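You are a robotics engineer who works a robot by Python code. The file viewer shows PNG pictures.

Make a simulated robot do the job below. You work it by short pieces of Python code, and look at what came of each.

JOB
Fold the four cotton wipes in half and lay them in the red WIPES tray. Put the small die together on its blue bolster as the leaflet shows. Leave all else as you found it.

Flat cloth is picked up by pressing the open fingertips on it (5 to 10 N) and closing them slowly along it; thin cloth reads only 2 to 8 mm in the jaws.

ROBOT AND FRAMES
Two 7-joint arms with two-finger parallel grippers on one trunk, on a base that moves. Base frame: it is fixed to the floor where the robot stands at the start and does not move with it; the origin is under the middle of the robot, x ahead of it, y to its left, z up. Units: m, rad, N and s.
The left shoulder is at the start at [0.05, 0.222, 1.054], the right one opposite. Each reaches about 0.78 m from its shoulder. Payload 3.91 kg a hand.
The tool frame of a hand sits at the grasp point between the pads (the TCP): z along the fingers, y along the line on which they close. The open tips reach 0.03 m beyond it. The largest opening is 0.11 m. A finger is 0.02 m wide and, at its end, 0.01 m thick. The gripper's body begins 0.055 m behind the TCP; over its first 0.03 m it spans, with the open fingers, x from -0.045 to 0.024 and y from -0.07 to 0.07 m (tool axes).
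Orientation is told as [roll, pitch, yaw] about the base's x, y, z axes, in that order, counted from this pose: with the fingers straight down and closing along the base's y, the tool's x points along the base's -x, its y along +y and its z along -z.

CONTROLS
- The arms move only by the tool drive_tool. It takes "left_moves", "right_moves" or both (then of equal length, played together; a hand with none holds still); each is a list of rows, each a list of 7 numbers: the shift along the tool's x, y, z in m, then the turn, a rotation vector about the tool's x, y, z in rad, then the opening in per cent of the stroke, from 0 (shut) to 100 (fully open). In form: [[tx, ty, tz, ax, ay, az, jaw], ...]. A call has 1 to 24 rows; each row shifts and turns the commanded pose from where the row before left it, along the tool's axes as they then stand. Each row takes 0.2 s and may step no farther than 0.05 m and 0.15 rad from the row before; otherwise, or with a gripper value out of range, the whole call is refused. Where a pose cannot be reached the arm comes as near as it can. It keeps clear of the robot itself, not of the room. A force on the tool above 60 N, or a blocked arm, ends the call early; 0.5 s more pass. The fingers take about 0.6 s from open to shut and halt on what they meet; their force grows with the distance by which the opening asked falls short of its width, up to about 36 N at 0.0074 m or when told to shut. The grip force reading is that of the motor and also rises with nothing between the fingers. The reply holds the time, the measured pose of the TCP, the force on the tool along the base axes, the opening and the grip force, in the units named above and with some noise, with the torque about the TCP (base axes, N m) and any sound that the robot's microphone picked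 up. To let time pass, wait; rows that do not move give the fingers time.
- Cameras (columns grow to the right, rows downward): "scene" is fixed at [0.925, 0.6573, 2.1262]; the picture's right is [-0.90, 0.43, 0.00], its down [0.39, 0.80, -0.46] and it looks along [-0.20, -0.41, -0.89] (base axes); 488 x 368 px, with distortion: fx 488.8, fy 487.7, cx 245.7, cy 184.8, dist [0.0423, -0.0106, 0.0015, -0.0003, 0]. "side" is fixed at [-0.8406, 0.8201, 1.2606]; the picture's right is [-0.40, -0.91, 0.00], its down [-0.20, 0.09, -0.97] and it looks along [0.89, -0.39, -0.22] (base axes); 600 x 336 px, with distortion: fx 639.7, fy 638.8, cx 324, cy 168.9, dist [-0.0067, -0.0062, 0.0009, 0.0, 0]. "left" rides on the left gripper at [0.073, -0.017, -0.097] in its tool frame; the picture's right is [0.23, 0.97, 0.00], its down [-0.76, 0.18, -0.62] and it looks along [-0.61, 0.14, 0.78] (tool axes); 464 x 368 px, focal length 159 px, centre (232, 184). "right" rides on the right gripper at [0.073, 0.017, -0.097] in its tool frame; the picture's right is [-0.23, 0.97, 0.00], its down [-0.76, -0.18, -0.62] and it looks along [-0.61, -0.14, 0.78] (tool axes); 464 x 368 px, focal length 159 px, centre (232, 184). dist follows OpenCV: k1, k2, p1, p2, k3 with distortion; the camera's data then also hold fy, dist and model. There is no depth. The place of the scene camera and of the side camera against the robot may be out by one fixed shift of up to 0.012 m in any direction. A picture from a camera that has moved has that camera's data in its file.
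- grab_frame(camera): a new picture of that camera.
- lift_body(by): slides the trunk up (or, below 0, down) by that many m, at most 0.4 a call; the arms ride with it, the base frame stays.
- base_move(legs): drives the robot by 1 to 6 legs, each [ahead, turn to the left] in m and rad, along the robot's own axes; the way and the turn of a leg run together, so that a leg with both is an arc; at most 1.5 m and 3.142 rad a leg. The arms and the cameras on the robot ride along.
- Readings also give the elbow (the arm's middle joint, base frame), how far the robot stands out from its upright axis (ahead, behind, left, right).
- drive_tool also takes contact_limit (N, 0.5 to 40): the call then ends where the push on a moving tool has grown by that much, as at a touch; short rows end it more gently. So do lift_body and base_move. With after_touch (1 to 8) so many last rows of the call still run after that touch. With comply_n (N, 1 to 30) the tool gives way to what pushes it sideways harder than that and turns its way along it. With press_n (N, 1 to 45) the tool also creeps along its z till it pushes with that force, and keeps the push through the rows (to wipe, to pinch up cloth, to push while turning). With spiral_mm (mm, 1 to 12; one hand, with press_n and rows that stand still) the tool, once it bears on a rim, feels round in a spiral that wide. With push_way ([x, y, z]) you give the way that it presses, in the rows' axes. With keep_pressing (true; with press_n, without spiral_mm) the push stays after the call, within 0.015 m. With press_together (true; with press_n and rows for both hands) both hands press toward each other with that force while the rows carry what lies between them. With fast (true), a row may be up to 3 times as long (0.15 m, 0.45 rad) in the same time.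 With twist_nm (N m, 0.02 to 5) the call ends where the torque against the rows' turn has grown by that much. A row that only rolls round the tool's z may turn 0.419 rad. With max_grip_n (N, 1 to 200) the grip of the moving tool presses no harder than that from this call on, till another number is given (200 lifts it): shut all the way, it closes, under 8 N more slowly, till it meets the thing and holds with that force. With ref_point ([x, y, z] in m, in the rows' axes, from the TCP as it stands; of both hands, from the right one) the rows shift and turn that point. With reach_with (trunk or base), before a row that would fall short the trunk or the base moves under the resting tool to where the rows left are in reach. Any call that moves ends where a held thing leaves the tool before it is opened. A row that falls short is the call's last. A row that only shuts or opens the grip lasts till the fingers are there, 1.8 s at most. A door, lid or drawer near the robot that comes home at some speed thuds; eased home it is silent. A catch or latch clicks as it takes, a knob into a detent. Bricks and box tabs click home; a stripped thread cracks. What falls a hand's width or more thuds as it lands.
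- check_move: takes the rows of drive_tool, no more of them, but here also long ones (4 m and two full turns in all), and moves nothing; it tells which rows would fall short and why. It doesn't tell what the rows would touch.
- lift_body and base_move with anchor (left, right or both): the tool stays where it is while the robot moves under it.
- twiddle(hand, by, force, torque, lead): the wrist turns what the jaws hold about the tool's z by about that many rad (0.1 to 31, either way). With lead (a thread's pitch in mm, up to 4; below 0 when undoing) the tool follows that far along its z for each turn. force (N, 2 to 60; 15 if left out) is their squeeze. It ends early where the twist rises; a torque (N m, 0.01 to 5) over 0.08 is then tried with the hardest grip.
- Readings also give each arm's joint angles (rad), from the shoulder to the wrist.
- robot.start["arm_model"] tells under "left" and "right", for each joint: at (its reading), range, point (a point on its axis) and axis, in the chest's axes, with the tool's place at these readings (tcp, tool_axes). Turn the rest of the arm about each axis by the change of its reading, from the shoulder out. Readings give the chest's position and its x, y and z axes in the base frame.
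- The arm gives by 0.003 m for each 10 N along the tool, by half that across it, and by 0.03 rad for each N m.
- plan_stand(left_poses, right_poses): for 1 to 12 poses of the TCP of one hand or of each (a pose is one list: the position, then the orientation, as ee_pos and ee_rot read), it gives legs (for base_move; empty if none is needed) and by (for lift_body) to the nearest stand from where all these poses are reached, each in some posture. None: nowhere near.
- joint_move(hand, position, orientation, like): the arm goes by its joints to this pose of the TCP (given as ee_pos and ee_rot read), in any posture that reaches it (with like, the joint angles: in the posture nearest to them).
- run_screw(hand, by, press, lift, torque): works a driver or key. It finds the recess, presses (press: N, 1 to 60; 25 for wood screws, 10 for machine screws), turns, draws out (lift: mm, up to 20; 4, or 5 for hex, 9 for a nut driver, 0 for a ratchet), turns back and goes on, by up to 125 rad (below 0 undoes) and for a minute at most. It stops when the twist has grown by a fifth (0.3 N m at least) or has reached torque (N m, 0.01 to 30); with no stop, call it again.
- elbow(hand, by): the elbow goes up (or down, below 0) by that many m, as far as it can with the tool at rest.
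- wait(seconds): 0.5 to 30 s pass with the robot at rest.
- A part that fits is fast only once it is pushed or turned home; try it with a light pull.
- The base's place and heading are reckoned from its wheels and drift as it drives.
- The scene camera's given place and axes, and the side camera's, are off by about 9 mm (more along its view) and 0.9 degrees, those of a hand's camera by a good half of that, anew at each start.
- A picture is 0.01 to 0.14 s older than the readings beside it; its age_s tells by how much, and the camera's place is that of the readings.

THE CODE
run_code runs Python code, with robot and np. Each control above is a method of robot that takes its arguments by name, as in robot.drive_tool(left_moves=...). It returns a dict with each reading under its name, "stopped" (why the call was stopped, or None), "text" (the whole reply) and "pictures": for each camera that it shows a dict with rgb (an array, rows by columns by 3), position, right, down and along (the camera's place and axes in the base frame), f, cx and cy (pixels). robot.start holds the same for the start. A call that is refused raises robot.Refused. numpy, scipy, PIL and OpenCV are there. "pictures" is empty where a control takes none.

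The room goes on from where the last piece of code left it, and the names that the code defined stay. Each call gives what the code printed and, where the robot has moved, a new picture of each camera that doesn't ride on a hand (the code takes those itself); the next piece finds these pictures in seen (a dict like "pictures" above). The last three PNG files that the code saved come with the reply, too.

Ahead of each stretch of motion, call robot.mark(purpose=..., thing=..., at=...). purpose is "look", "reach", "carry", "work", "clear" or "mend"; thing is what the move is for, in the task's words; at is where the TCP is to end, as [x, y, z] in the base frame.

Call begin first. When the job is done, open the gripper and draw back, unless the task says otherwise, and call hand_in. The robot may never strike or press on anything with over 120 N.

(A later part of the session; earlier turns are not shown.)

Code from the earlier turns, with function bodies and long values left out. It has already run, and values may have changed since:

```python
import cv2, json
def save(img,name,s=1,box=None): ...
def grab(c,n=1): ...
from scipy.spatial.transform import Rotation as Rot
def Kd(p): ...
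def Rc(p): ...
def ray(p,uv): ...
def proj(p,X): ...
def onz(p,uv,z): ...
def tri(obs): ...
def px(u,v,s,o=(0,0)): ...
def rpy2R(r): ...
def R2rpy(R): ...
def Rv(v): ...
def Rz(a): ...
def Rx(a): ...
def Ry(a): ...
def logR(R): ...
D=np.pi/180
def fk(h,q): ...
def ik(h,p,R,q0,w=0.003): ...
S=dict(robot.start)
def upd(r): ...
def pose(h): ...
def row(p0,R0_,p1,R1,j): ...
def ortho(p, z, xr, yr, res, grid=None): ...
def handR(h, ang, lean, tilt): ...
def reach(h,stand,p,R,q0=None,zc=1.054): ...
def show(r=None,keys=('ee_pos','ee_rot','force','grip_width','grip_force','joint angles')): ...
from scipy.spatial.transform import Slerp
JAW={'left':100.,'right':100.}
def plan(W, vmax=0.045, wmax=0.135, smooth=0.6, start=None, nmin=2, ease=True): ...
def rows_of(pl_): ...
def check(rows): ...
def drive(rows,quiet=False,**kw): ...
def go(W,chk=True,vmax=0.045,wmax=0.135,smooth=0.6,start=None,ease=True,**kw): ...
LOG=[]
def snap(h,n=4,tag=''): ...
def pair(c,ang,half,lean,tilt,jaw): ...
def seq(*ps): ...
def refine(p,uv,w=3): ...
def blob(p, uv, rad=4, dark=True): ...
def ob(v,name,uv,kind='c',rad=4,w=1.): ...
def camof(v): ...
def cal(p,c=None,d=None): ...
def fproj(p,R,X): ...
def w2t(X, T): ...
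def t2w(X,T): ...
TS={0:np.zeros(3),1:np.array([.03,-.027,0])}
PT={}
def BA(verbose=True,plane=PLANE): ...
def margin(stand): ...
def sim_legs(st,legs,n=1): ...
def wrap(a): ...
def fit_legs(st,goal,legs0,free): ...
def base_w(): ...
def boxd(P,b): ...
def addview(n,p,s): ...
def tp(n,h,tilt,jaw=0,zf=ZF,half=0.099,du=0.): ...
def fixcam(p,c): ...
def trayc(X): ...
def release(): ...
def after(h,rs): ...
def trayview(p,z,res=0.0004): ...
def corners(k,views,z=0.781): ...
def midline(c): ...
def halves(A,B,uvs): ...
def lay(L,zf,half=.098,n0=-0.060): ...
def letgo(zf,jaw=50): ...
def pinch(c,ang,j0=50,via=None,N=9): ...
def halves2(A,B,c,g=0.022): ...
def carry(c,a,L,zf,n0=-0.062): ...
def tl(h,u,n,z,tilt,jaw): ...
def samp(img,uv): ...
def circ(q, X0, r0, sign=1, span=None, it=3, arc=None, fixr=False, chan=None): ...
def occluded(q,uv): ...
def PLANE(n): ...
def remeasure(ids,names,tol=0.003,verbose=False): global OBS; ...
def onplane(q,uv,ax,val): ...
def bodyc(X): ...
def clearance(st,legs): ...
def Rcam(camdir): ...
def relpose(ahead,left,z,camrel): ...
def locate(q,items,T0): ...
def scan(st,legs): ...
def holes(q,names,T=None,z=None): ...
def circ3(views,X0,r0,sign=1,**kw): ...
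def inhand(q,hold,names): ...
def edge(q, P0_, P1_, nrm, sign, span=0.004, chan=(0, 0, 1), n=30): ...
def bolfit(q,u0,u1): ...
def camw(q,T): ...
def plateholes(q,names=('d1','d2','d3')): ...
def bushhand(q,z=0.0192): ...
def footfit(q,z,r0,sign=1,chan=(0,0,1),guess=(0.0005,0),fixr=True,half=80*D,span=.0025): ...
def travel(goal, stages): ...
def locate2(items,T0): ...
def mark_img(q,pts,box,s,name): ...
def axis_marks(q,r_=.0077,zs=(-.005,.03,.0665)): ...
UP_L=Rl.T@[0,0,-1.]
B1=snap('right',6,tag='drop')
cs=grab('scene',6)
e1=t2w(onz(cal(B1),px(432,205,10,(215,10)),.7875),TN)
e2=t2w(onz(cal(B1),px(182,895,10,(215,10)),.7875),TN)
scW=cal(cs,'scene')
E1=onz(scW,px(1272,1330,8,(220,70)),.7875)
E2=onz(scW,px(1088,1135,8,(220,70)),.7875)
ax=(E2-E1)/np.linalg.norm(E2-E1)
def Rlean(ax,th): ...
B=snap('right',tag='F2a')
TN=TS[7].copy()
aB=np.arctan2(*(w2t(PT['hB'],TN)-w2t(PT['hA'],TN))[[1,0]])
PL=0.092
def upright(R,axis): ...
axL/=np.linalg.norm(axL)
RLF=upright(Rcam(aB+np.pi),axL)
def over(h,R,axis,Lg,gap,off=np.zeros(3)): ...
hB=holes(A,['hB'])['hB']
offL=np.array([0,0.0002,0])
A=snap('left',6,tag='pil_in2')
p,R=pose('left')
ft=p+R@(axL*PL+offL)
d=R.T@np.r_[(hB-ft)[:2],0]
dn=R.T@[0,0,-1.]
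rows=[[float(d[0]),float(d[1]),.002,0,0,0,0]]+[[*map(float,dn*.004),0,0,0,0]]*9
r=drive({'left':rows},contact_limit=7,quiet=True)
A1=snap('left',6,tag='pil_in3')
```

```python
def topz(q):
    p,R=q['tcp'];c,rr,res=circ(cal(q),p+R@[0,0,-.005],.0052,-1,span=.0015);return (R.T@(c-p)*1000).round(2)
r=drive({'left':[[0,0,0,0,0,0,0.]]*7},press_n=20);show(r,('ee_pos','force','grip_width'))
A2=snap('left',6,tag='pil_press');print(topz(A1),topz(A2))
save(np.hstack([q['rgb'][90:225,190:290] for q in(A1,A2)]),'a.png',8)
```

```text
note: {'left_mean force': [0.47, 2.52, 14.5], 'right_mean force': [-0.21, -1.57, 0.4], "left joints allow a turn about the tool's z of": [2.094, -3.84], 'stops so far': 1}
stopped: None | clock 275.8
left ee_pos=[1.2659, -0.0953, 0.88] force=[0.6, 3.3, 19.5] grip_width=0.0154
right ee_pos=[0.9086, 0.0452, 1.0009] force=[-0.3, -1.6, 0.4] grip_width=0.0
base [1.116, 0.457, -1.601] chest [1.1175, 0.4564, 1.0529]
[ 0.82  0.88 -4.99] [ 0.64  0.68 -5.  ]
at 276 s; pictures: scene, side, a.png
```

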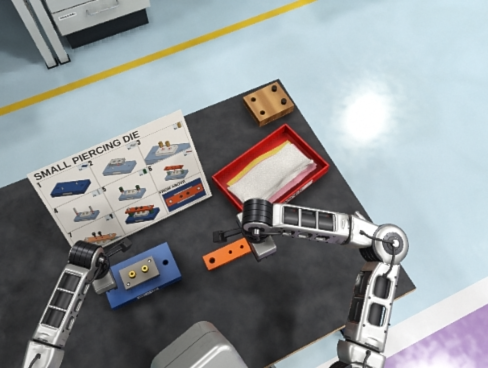

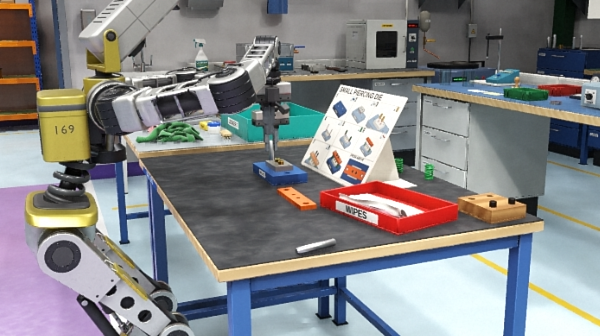

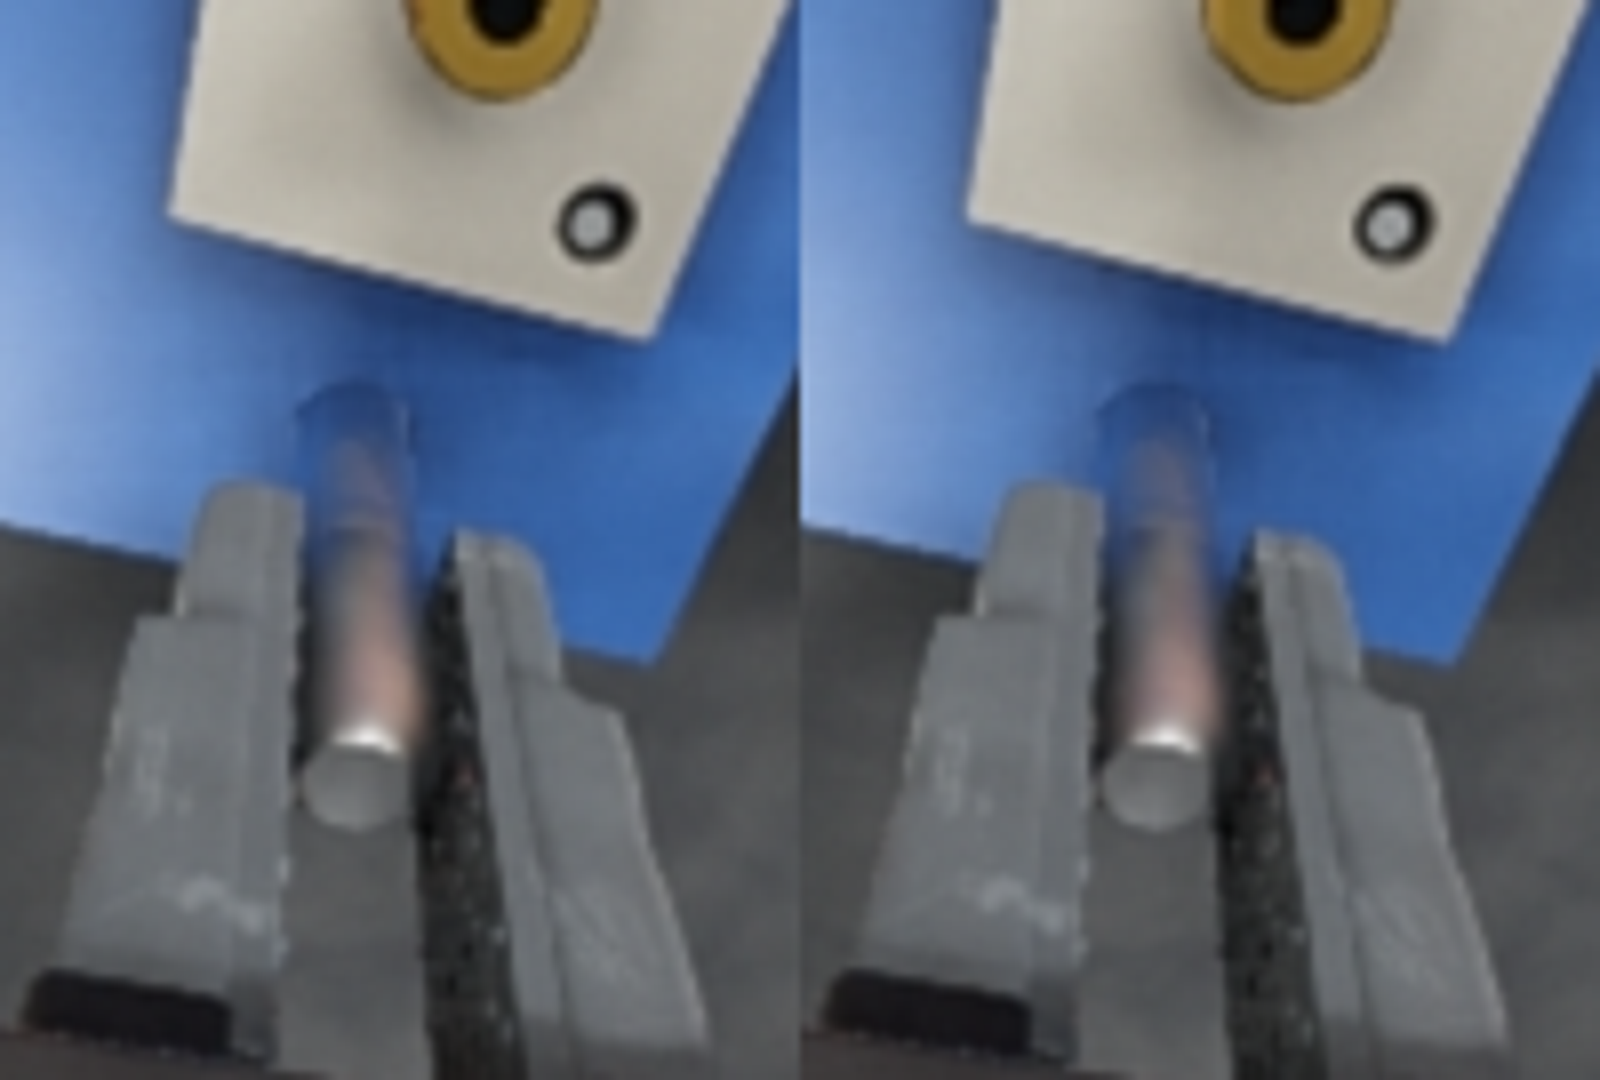

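```python
import inspect
print(pose('left'),pose('right'),JAW)
print(PT)
```

```text
(array([ 1.2659, -0.0953,  0.88  ]), array([[-0.9992,  0.04  , -0.0043],
       [ 0.04  ,  0.9992, -0.0068],
       [ 0.004 , -0.007 , -1.    ]])) (array([0.9086, 0.0452, 1.0009]), array([[ 0.9993, -0.0366, -0.0022],
       [-0.0366, -0.9993, -0.0049],
       [-0.002 ,  0.005 , -1.    ]])) {'left': 0.0, 'right': 0.0}
{'b_fl': array([1.4717, 0.5089, 0.7817]), 'b_fr': array([1.4642, 0.2555, 0.7817]), 'b_nl': array([1.2226, 0.5134, 0.7815]), 'b_nr': array([1.2145, 0.2603, 0.7816]), 'bol_fl': array([1.1189, 0.2273, 0.8091]), 'bol_fr': array([1.1176, 0.1173, 0.8091]), 'bol_nl': array([0.9179, 0.2286, 0.8089]), 'bol_nr': array([0.9179, 0.1178, 0.8089]), 'bush1': array([0.893 , 0.0812, 0.8072]), 'bush2': array([ 0.6603, -0.2465,  0.8026]), 'hA': array([0.9427, 0.1734, 0.8091]), 'hB': array([1.0931, 0.1726, 0.8094]), 'leaf_bl': array([1.1579, 0.0452, 0.7839]), 'o1': array([0.6728, 0.2218, 0.7919]), 'o2': array([0.7297, 0.2215, 0.7916]), 'o3': array([0.766 , 0.2212, 0.7918]), 'o4': array([0.8228, 0.2207, 0.7918]), 'p_fl': array([0.9074, 0.5107, 0.7816]), 'p_fr': array([0.8996, 0.2578, 0.7818]), 'p_nl': array([0.6582, 0.5147, 0.7817]), 'p_nr': array([0.65  , 0.2627, 0.7814]), 'pil1': array([ 0.4711, -0.153 ,  0.8821]), 'pil2': array([ 0.4752, -0.2125,  0.8833]), 'pun1': array([ 0.3922, -0.1569,  0.8244]), 'pun2': array([ 0.3958, -0.217 ,  0.8256]), 'tray_fl': array([0.6738, 0.1753, 0.8176]), 'tray_fr': array([ 0.7151, -0.0213,  0.8186]), 'tray_nl': array([0.382 , 0.1115, 0.8188]), 'tray_nr': array([ 0.4242, -0.0841,  0.8188]), 'w_fl': array([1.1909, 0.5094, 0.7815]), 'w_fr': array([1.1823, 0.2563, 0.7815]), 'w_nl': array([0.9389, 0.5148, 0.7816]), 'w_nr': array([0.9317, 0.2615, 0.7814]), 'y_fl':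 array([0.6255, 0.511 , 0.7814]), 'y_fr': array([0.6191, 0.2588, 0.7815]), 'y_nl': array([0.376 , 0.5162, 0.7817]), 'y_nr': array([0.3683, 0.2633, 0.7815]), 'leaf_br': array([0.7382, 0.0338, 0.7865]), 'd1': array([ 0.5729, -0.1609,  0.7955]), 'd2': array([ 0.5977, -0.1527,  0.7955]), 'd3': array([ 0.6302, -0.1678,  0.7957]), 'd4': array([ 0.655 , -0.16  ,  0.7956]), 'tab_nr': array([ 0.3461, -0.2737,  0.7795]), 'tab_nl': array([0.349 , 0.5385, 0.7795]), 'blk_fl': array([ 0.4952, -0.1265,  0.8141]), 'blk_fr': array([ 0.5014, -0.2362,  0.8132]), 'blk_nl': array([ 0.3661, -0.133 ,  0.8122]), 'blk_nr': array([ 0.373 , -0.2423,  0.8135])}
at 276 s; pictures: none, as the robot has not moved
```

```python
sc=grab('scene',4);sd=grab('side',4)
save(sc['rgb'],'a.png',2);save(sd['rgb'],'b.png',2)
```

```text
at 276 s; pictures: a.png, b.png
```

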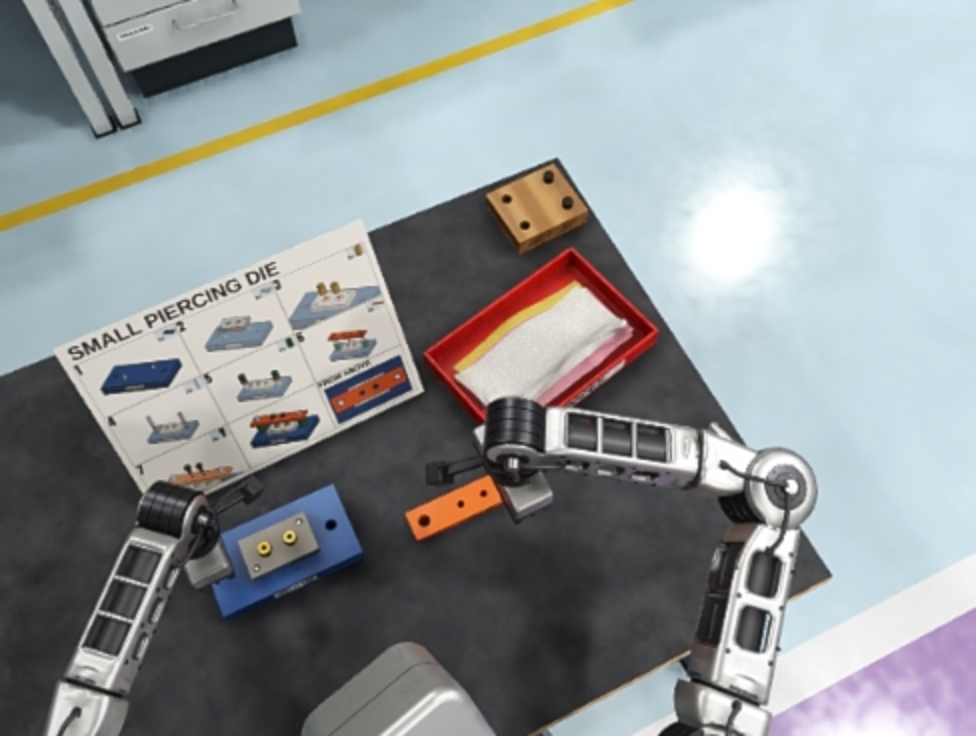

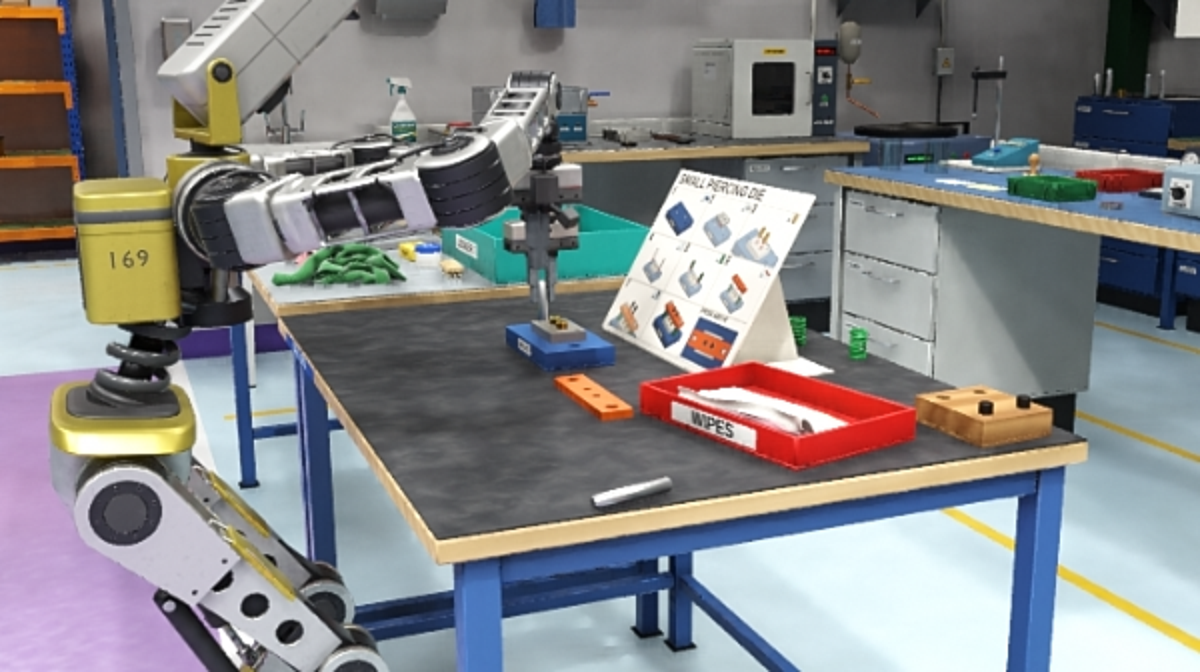

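```python
ql=snap('left',8,'pil1 seated');save(ql['rgb'],'a.png',2.4)
qr=snap('right',8,'r');save(qr['rgb'],'b.png',2.4)
sd=grab('side',10);save(sd['rgb'],'c.png',8,(275,215,365,275))
print({k:S[k] for k in S if 'force' in k or 'grip' in k})
```

```text
{'left_force': [0.6, 3.3, 19.5], 'left_grip_width': 0.0154, 'left_grip_force': 36.6, 'right_force': [-0.3, -1.6, 0.4], 'right_grip_width': 0.0, 'right_grip_force': 24.7, 'left_mean force': [0.47, 2.52, 14.5], 'right_mean force': [-0.21, -1.57, 0.4]}
at 276 s; pictures: a.png, b.png, c.png
```

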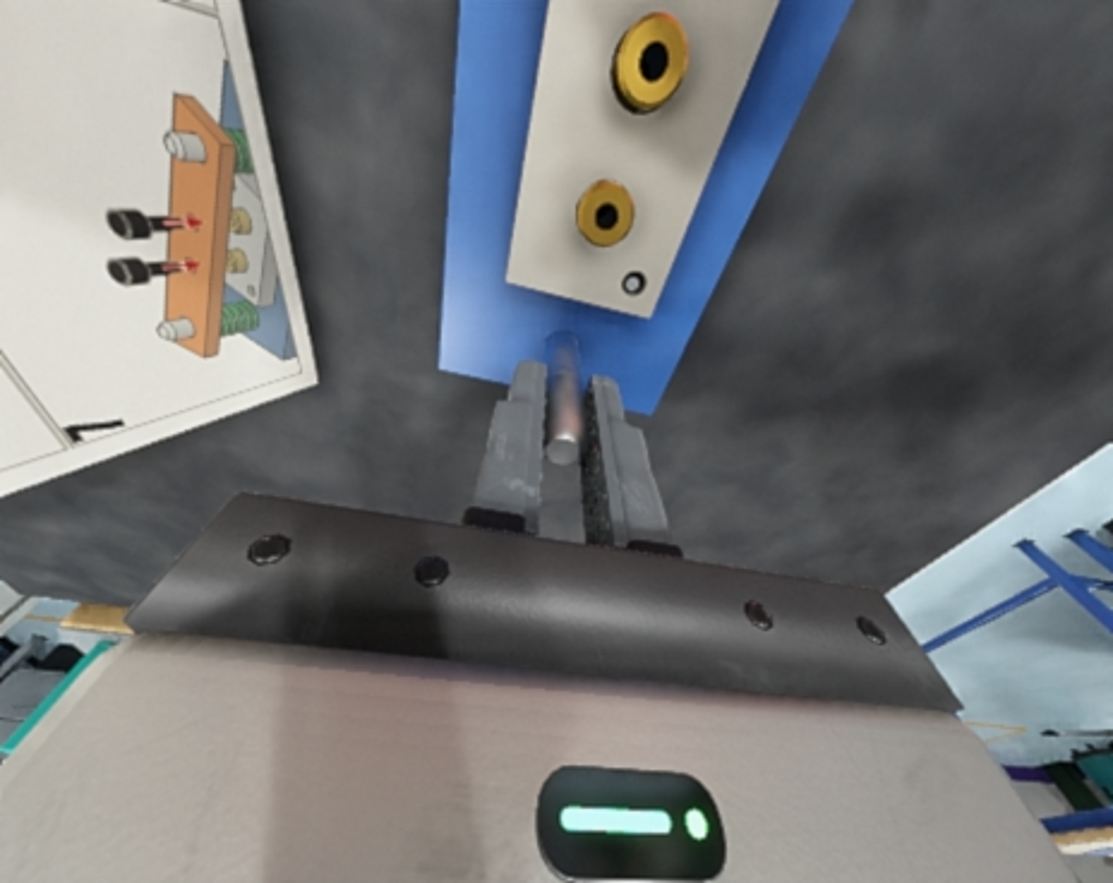

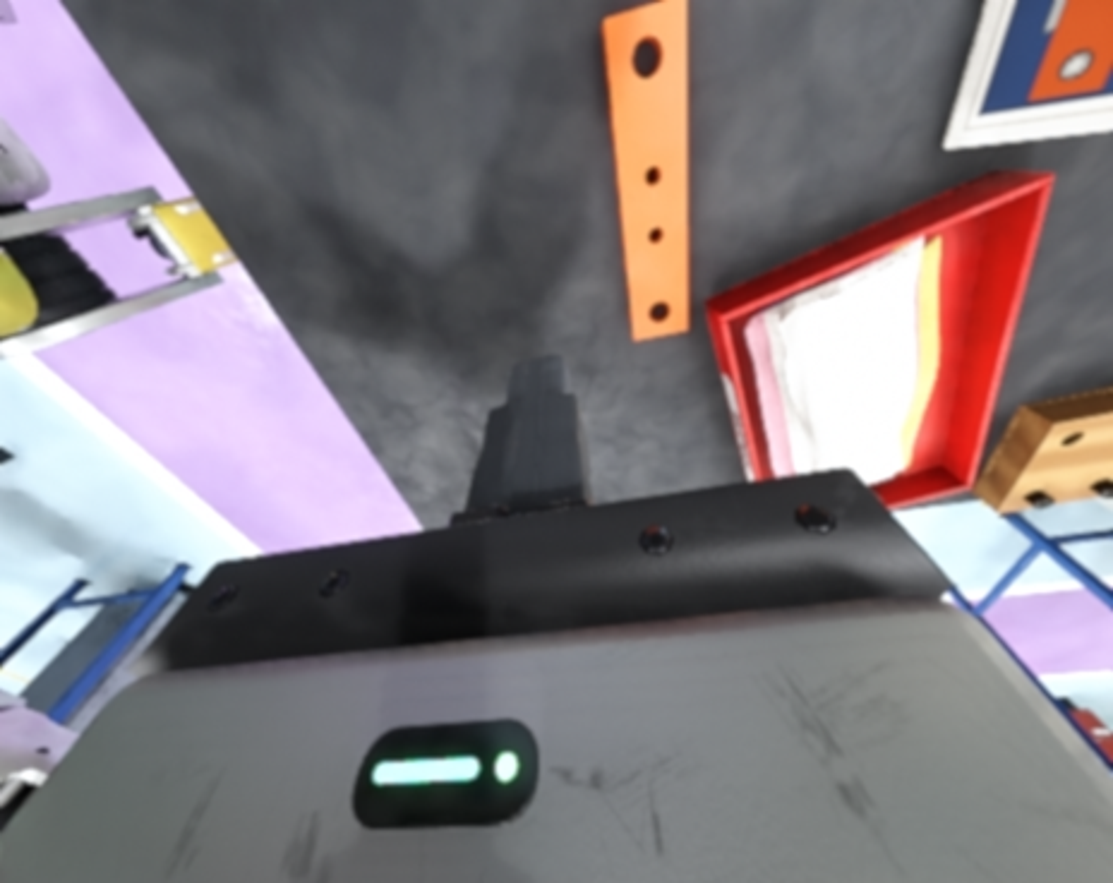

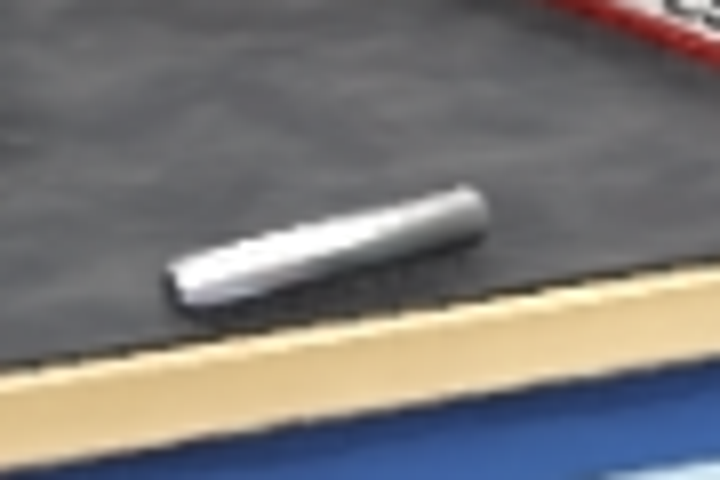

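```python
p,R=pose('left');print(p)
robot.mark(purpose='work',thing='pillar: light pull to check its seat',at=p.tolist())
r=drive({'left':[[0,0,-0.003,0,0,0,0.]]*2+[[0,0,-0.002,0,0,0,0.]]+[[0,0,0,0,0,0,0.]]*2})
print(pose('left')[0],S['left_force'],S.get('left_mean force'),S['left_grip_width'])
```

```text
[ 1.2659 -0.0953  0.88  ]
  note: {'left_mean force': [-0.8, 1.76, 4.91], 'right_mean force': [-0.21, -1.36, 0.52], "left joints allow a turn about the tool's z of": [2.094, -3.84], 'stops so far': 1}
[ 1.2662 -0.0956  0.8801] [-0.9, 1.8, 4.9] [-0.8, 1.76, 4.91] 0.0154
at 277 s; pictures: scene, side
```

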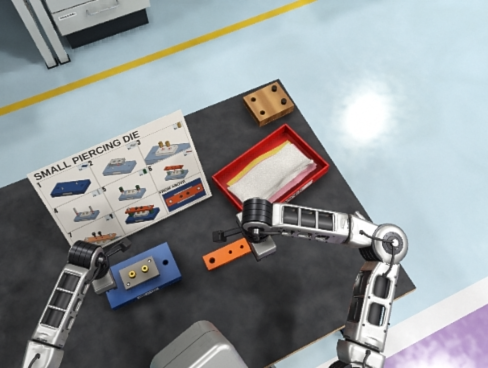

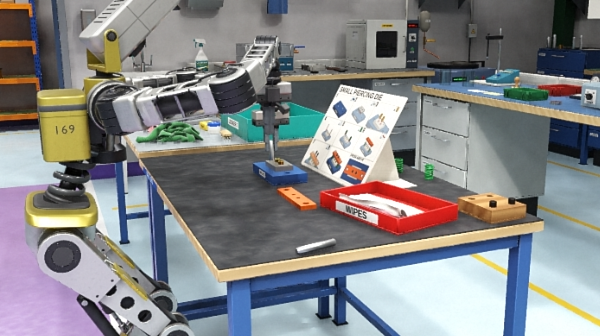

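```python
r=drive({'left':[[0,0,-0.002,0,0,0,0.]]*2+[[0,0,0,0,0,0,0.]]*2},quiet=True)
print(pose('left')[0],S['left_force'],S.get('left_mean force'),S['left_grip_width'])
```

```text
[ 1.266  -0.0956  0.8801] [-0.7, 0.6, -1.7] [-0.73, 0.51, -1.6] 0.0154
at 278 s; pictures: scene, side
```

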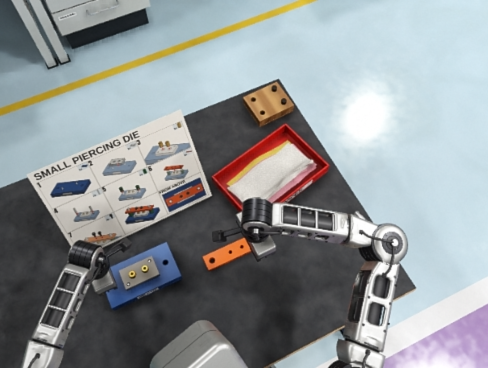

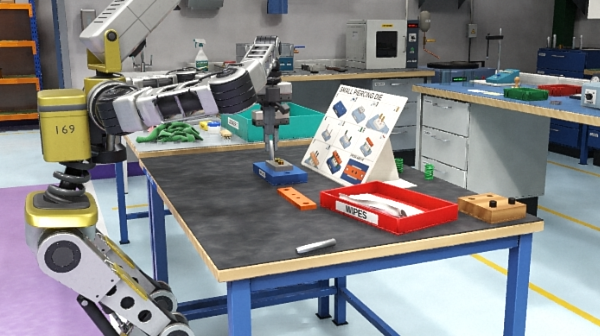

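```python
r=drive({'left':[[0,0,-0.003,0,0,0,0.]]+[[0,0,0,0,0,0,0.]]*2},quiet=True)
print(pose('left')[0],S['left_force'],S.get('left_mean force'),S['left_grip_width'])
```

```text
[ 1.2664 -0.0954  0.883 ] [-0.3, 1.5, -3.1] [-0.42, 1.1, -3.19] 0.0154
at 279 s; pictures: scene, side
```

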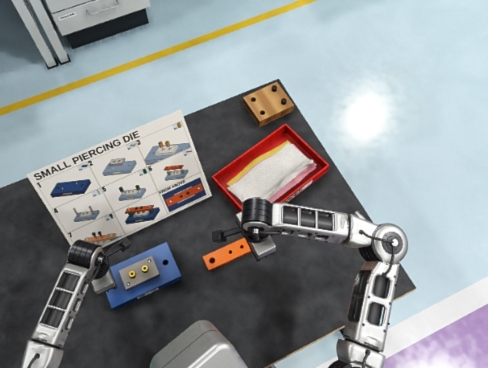

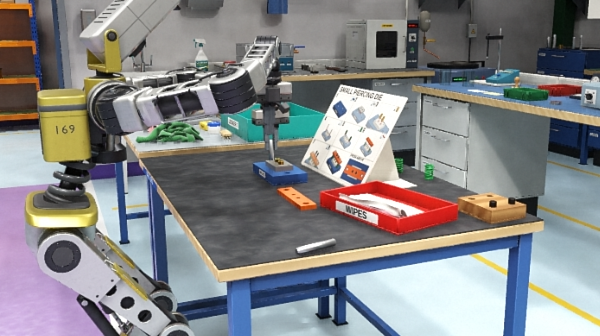

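```python
ql2=snap('left',16,'pil1 lifted')
box=(205,120,265,200)
a=cv2.resize(ql['rgb'][box[1]:box[3],box[0]:box[2]],None,fx=10,fy=10,interpolation=cv2.INTER_CUBIC)
b=cv2.resize(ql2['rgb'][box[1]:box[3],box[0]:box[2]],None,fx=10,fy=10,interpolation=cv2.INTER_CUBIC)
save(np.hstack([a,b]),'a.png')
print([(q['id'],q['hand'],q['tag']) for q in LOG])
```

```text
[(0, 'left', 'blue_hi'), (1, 'right', 'blue_hi'), (2, 'left', 'blue_lo'), (3, 'right', 'blue_lo'), (4, 'left', 'blue_press'), (5, 'right', 'blue_press'), (6, 'left', 'blue_pinch'), (7, 'right', 'blue_pinch'), (8, 'left', 'blue_up'), (9, 'right', 'blue_up'), (10, 'left', 'blue_st2'), (11, 'right', 'blue_st2'), (12, 'left', 'blue_hov'), (13, 'right', 'blue_hov'), (14, 'left', 'blue_down'), (15, 'right', 'blue_down'), (16, 'left', 'blue_rel'), (17, 'right', 'blue_rel'), (18, 'left', 'y_pinch'), (19, 'right', 'y_pinch'), (20, 'left', 'y_l'), (21, 'right', 'y_l'), (22, 'left', 'y_l'), (23, 'right', 'y_l'), (24, 'left', 'y_l'), (25, 'right', 'y_l'), (26, 'left', 'y_hov'), (27, 'right', 'y_hov'), (28, 'left', 'y_rel'), (29, 'right', 'y_rel'), (30, 'left', 'p_pinch'), (31, 'right', 'p_pinch'), (32, 'left', 'p_hov'), (33, 'right', 'p_hov'), (34, 'left', 'p_rel'), (35, 'right', 'p_rel'), (36, 'left', 'p_rel'), (37, 'right', 'p_rel'), (38, 'left', 'p_mend'), (39, 'left', 'p_mend'), (40, 'left', 'p_rel2'), (41, 'right', 'p_rel2'), (42, 'left', 'w_pinch'), (43, 'right', 'w_pinch'), (44, 'left', 'w_hov'), (45, 'right', 'w_hov'), (46, 'left', 'w_rel'), (47, 'right', 'w_rel'), (48, 'left', 'trav'), (49, 'right', 'trav'), (50, 'left', 'S1a'), (51, 'right', 'S1a'), (52, 'left', 'S1b'), (53, 'right', 'S1b'), (54, 'left', 'plate_hov'), (55, 'left', 'plate_open'), (56, 'left', 'plate_shut'), (57, 'right', 'bush_hov'), (58, 'right', 'bush_open'),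 (59, 'right', 'bush_shut'), (60, 'right', 'bush_air'), (61, 'left', 'F1a'), (62, 'right', 'F1a'), (63, 'left', 'plate_in1'), (64, 'left', 'plate_in2'), (65, 'left', 'plate_in3'), (66, 'left', 'plate_done'), (67, 'right', 'bush_in1'), (68, 'right', 'bush_in2'), (69, 'right', 'bush_in3'), (70, 'right', 'bush_pull'), (71, 'right', 'bush_pull'), (72, 'right', 'bush1_hov'), (73, 'right', 'bush1_open'), (74, 'right', 'bush1_in1'), (75, 'right', 'bush1_done'), (76, 'left', 'S2a'), (77, 'right', 'S2a'), (78, 'left', 'pil_hov'), (79, 'left', 'pil_open'), (80, 'left', 'pil_shut'), (81, 'left', 'pil_up'), (82, 'right', 'pil2_hov'), (83, 'left', 'pil_air'), (84, 'right', 'pil2_shut'), (85, 'right', 'pil2_air'), (86, 'left', 'F2a'), (87, 'right', 'F2a'), (88, 'right', 'drop'), (89, 'left', 'drop'), (90, 'left', 'F2a'), (91, 'right', 'F2a'), (92, 'left', 'pil_in1'), (93, 'left', 'pil_in2'), (94, 'left', 'pil_in3'), (95, 'left', 'pil_press'), (96, 'left', 'pil1 seated'), (97, 'right', 'r'), (98, 'left', 'pil1 lifted')]
at 279 s; pictures: a.png
```

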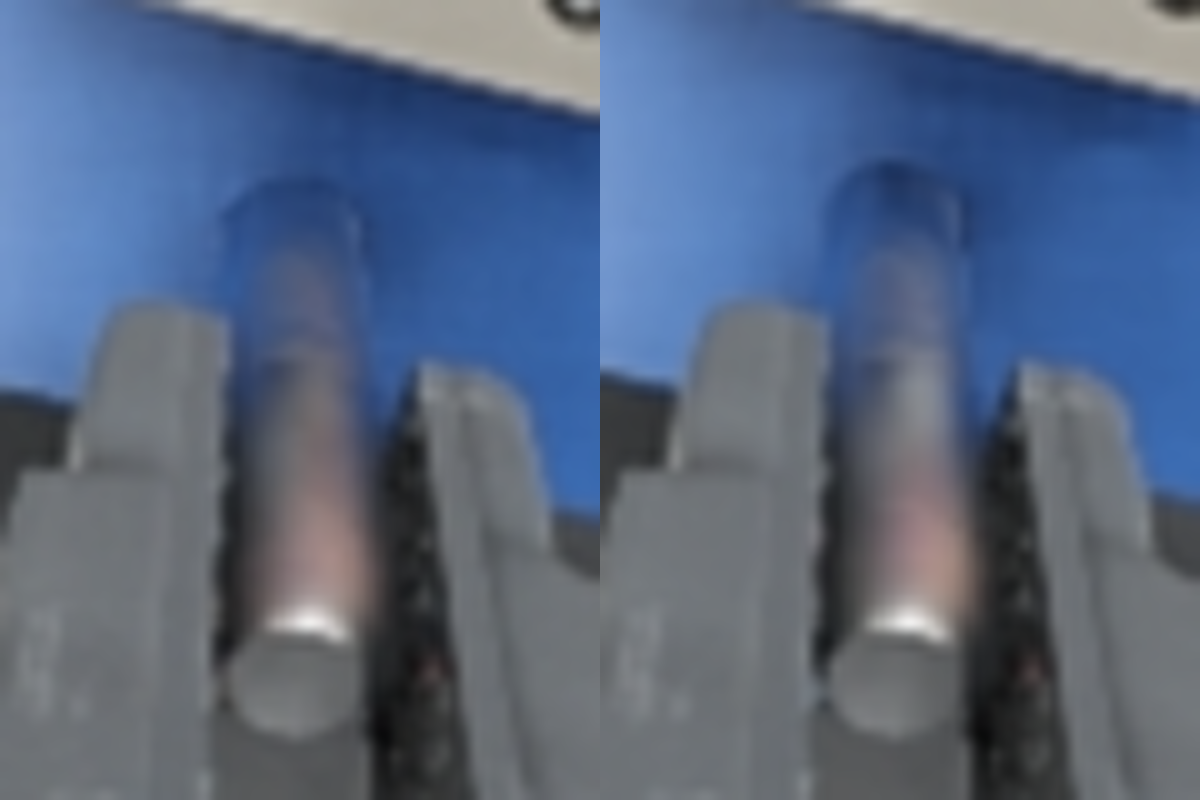

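```python
p,R=pose('left')
robot.mark(purpose='work',thing='pillar: press home in the bolster',at=[p[0],p[1],0.880])
r=drive({'left':[[0,0,0.003,0,0,0,0.]]+[[0,0,0,0,0,0,0.]]*5},press_n=30)
print(pose('left')[0],S['left_force'],S.get('left_mean force'),S['left_grip_width'])
print(r['text'][:900])
ql3=snap('left',12,'pil1 pressed30')
c=cv2.resize(ql3['rgb'][box[1]:box[3],box[0]:box[2]],None,fx=10,fy=10,interpolation=cv2.INTER_CUBIC)
save(np.hstack([a,c]),'a.png')
```

```text
note: {'left_mean force': [2.72, 4.54, 22.87], 'right_mean force': [-0.02, -1.6, 0.5], "left joints allow a turn about the tool's z of": [2.094, -3.84], 'stops so far': 1}
[ 1.2659 -0.0953  0.88  ] [2.3, 4.5, 28.9] [2.72, 4.54, 22.87] 0.0154
clock: 279.9
left_ee_pos: [1.2659, -0.0953, 0.88]
left_ee_rot: [-0.01, 0.004, -0.04]
left_force: [2.3, 4.5, 28.9]
left_mean force: [2.72, 4.54, 22.87]
left_wrist_torque: [-0.04, -0.38, -0.14]
left_grip_width: 0.0154
left_grip_force: 36.2
left_joint angles: [1.587, 0.497, -1.543, 1.244, -1.571, 1.6, -0.833]
left_elbow: [1.455, 0.123, 1.0581]
right_ee_pos: [0.9086, 0.0458, 1.001]
right_ee_rot: [0.007, 0.0, 3.105]
right_force: [0.0, -1.6, 0.4]
right_mean force: [-0.02, -1.6, 0.5]
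right_wrist_torque: [0.28, 0.09, -0.01]
right_grip_width: 0.0
right_grip_force: 24.7
right_joint angles: [1.831, 0.817, -1.445, 1.815, -1.319, 1.829, -0.524]
right_elbow: [0.685, 0.208, 1.111]
left joints allow a turn about the tool's z of: [2.094, -3.84]
trunk travel left (down, up): [-0.295, 0.188]
robot x, y, heading: [1.116, 0.457, -1.601]
stands out: [0.6, 0.29, 0.41, 0.49]
chest position: [1.1174, 0.457, 1.05
at 280 s; pictures: scene, side, a.png
```

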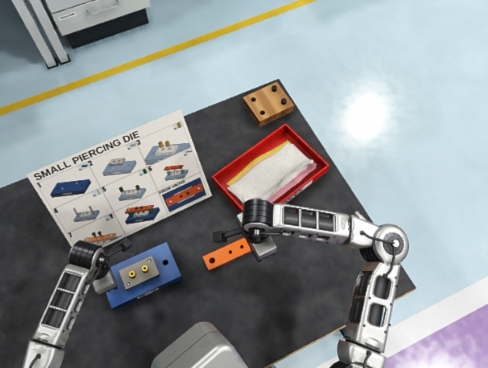

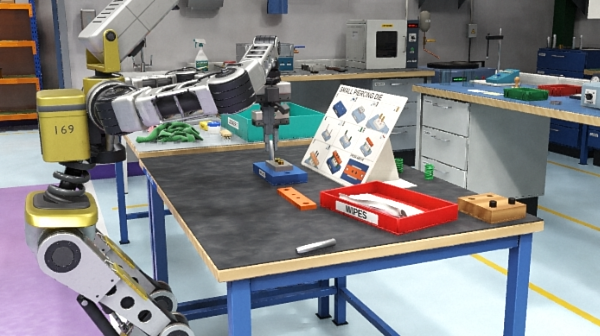

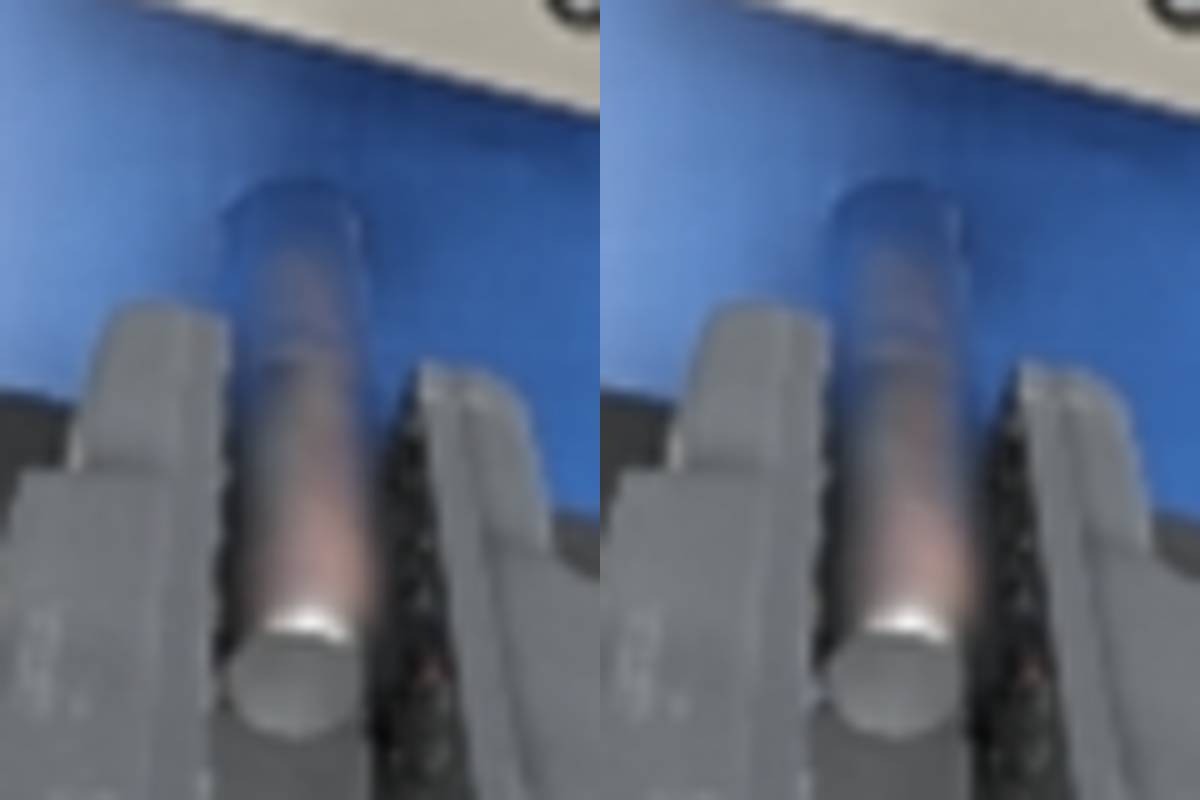

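```python
E1w=np.array([0.358,0.367,0.7875]);E2w=np.array([0.377,0.272,0.7875])
E1=w2t(E1w,TN);E2=w2t(E2w,TN);ax=(E2-E1)/np.linalg.norm(E2-E1)
TH=55*D;RG=Rlean(ax,TH)
def grasp_tcp(E2,ax,RG,Lg=0.057,clear=0.0015,zt=0.7795):
    low=(RG@np.array([-0.01,0,0.03]))[2]
    z=zt+clear-low
    gp=np.array([-0.006,0,0.0245]);along=(RG@gp)@ax
    p=E2-ax*(Lg+along);p[2]=z;return p
pg=grasp_tcp(E2,ax,RG);ph=pg+[0,0,0.055]-ax*0.03
print(pg,ph,ax)
pl,Rl=pose('left');pr,Rr=pose('right')
pLend=w2t([1.17,0.28,1.0],TN)
# left: unload, open, lift, draw back
W={'left':[(pl+[0,0,0.065],Rl,26.),(pLend,Rl,26.)],'right':[(pr*0.65+ph*0.35+[0,0,0.04],Slerp([0,1],Rot.from_matrix([Rr,RG]))(0.35).as_matrix(),15.),(ph,RG,40.)]}
print(check(rows_of(plan(W))))
```

```text
[0.5429 0.1008 0.8064] [0.538  0.1304 0.8614] [ 0.1631 -0.9866  0.    ]
every row is in reach
at 280 s; pictures: scene, side
```

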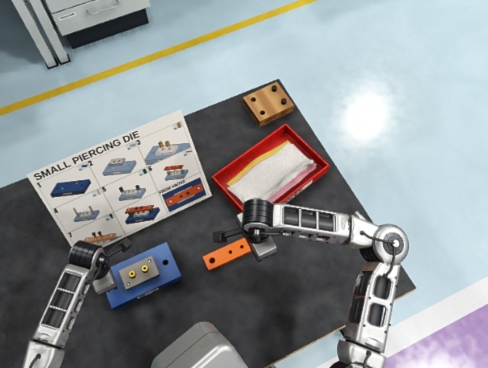

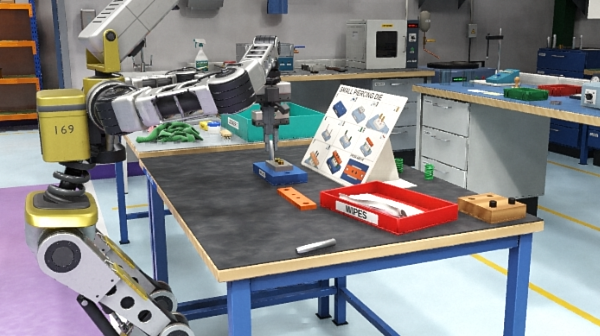

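```python
robot.mark(purpose='clear',thing='pillar in the bolster',at=(pl+[0,0,0.05]).tolist())
r=drive({'left':[[0,0,-0.009,0,0,0,0.],[0,0,-0.006,0,0,0,0.],[0,0,0,0,0,0,28.],[0,0,0,0,0,0,28.],[0,0,-0.015,0,0,0,28.],[0,0,-0.03,0,0,0,28.]]},quiet=True)
print(pose('left')[0],S['left_force'],S['left_grip_width'])
robot.mark(purpose='mend',thing='fallen pillar: reach to pick it up again',at=ph.tolist())
pl,Rl=pose('left')
W={'left':[(pl*0.7+pLend*0.3+[0.01,-0.015,0.01],Rl,28.),(pLend,Rl,28.)],'right':W['right']}
r=go(W,quiet=True)
print(pose('right'),S['right_force'],S['right_joint angles'])
q=snap('right',10,'pil2_lie_hov');save(q['rgb'],'a.png',2.4)
ql=snap('left',6,'after pil1');save(ql['rgb'],'b.png',2)
```

```text
[ 1.2666 -0.0952  0.9218] [-1.4, 0.5, -3.1] 0.0311
(array([0.5375, 0.1301, 0.8612]), array([[ 0.0917, -0.9865,  0.1354],
       [-0.5678, -0.1636, -0.8068],
       [ 0.818 , -0.0029, -0.5752]])) [-0.3, -1.4, -0.1] [1.822, 2.082, -1.953, 1.723, -1.002, 0.672, -0.915]
at 285 s; pictures: scene, side, a.png, b.png
```

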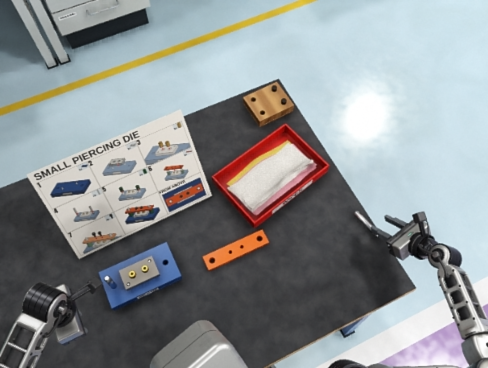

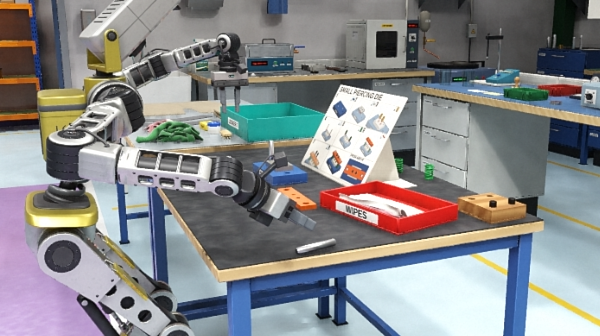

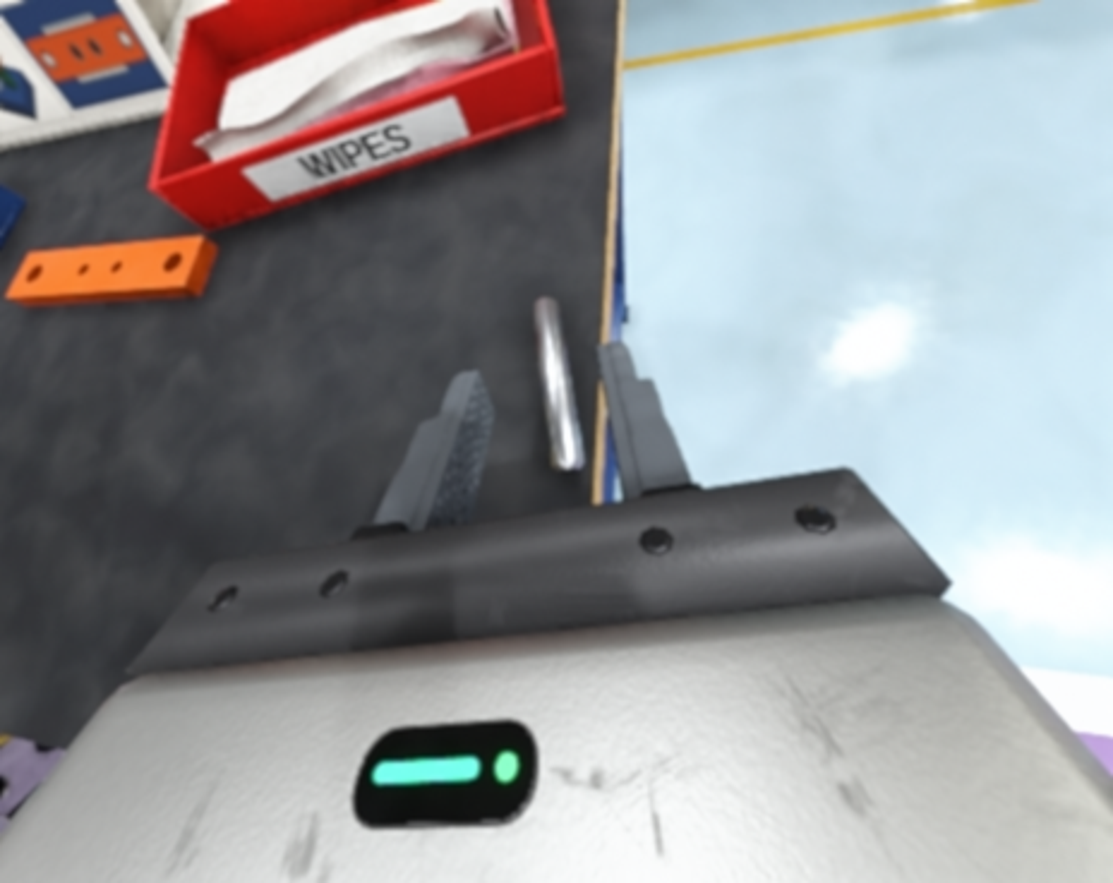

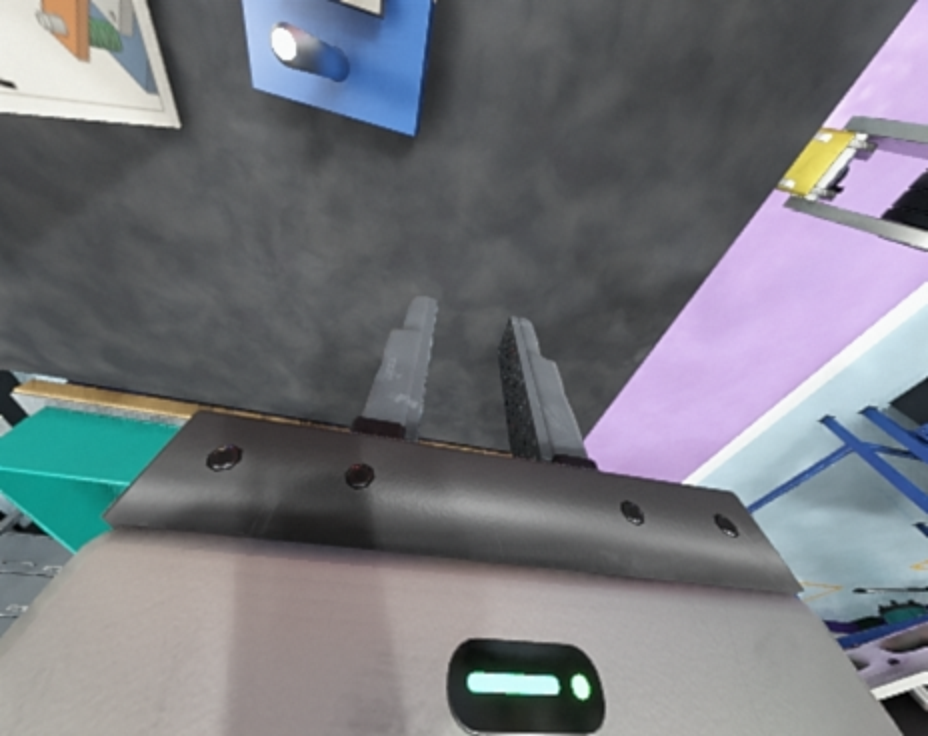

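```python
q=snap('right',24,'pil2_lie_hov')
def topview(q,c,ax,z,L=0.13,Wd=0.05,res=0.00015):
    n=np.array([-ax[1],ax[0],0]);s=np.arange(-L/2,L/2,res);t=np.arange(-Wd/2,Wd/2,res)
    P=c[None,None]+s[None,:,None]*ax+t[:,None,None]*n;P[...,2]=z
    uv=proj(cal(q),P.reshape(-1,3)).reshape(len(t),len(s),2).astype(np.float32)
    return cv2.remap(q['rgb'],uv[...,0],uv[...,1],cv2.INTER_CUBIC),s,t,n
c0=(E1+E2)/2
im,s_,t_,n_=topview(q,c0,ax,0.7875)
im=im.copy()
for k in range(-6,7):
    u=int((k*0.01-s_[0])/0.00015);cv2.line(im,(u,0),(u,14),(0,255,0),1);cv2.putText(im,str(k*10),(u-8,28),0,.4,(0,255,0),1)
for k in range(-2,3):
    v=int((k*0.01-t_[0])/0.00015);cv2.line(im,(0,v),(14,v),(0,255,0),1);cv2.putText(im,str(k*10),(16,v+4),0,.4,(0,255,0),1)
save(im,'a.png',1.3)
save(q['rgb'],'b.png',11,(205,115,260,205))
save(ql['rgb'],'c.png',12,(125,0,190,50))
```

```text
at 285 s; pictures: a.png, b.png, c.png
```

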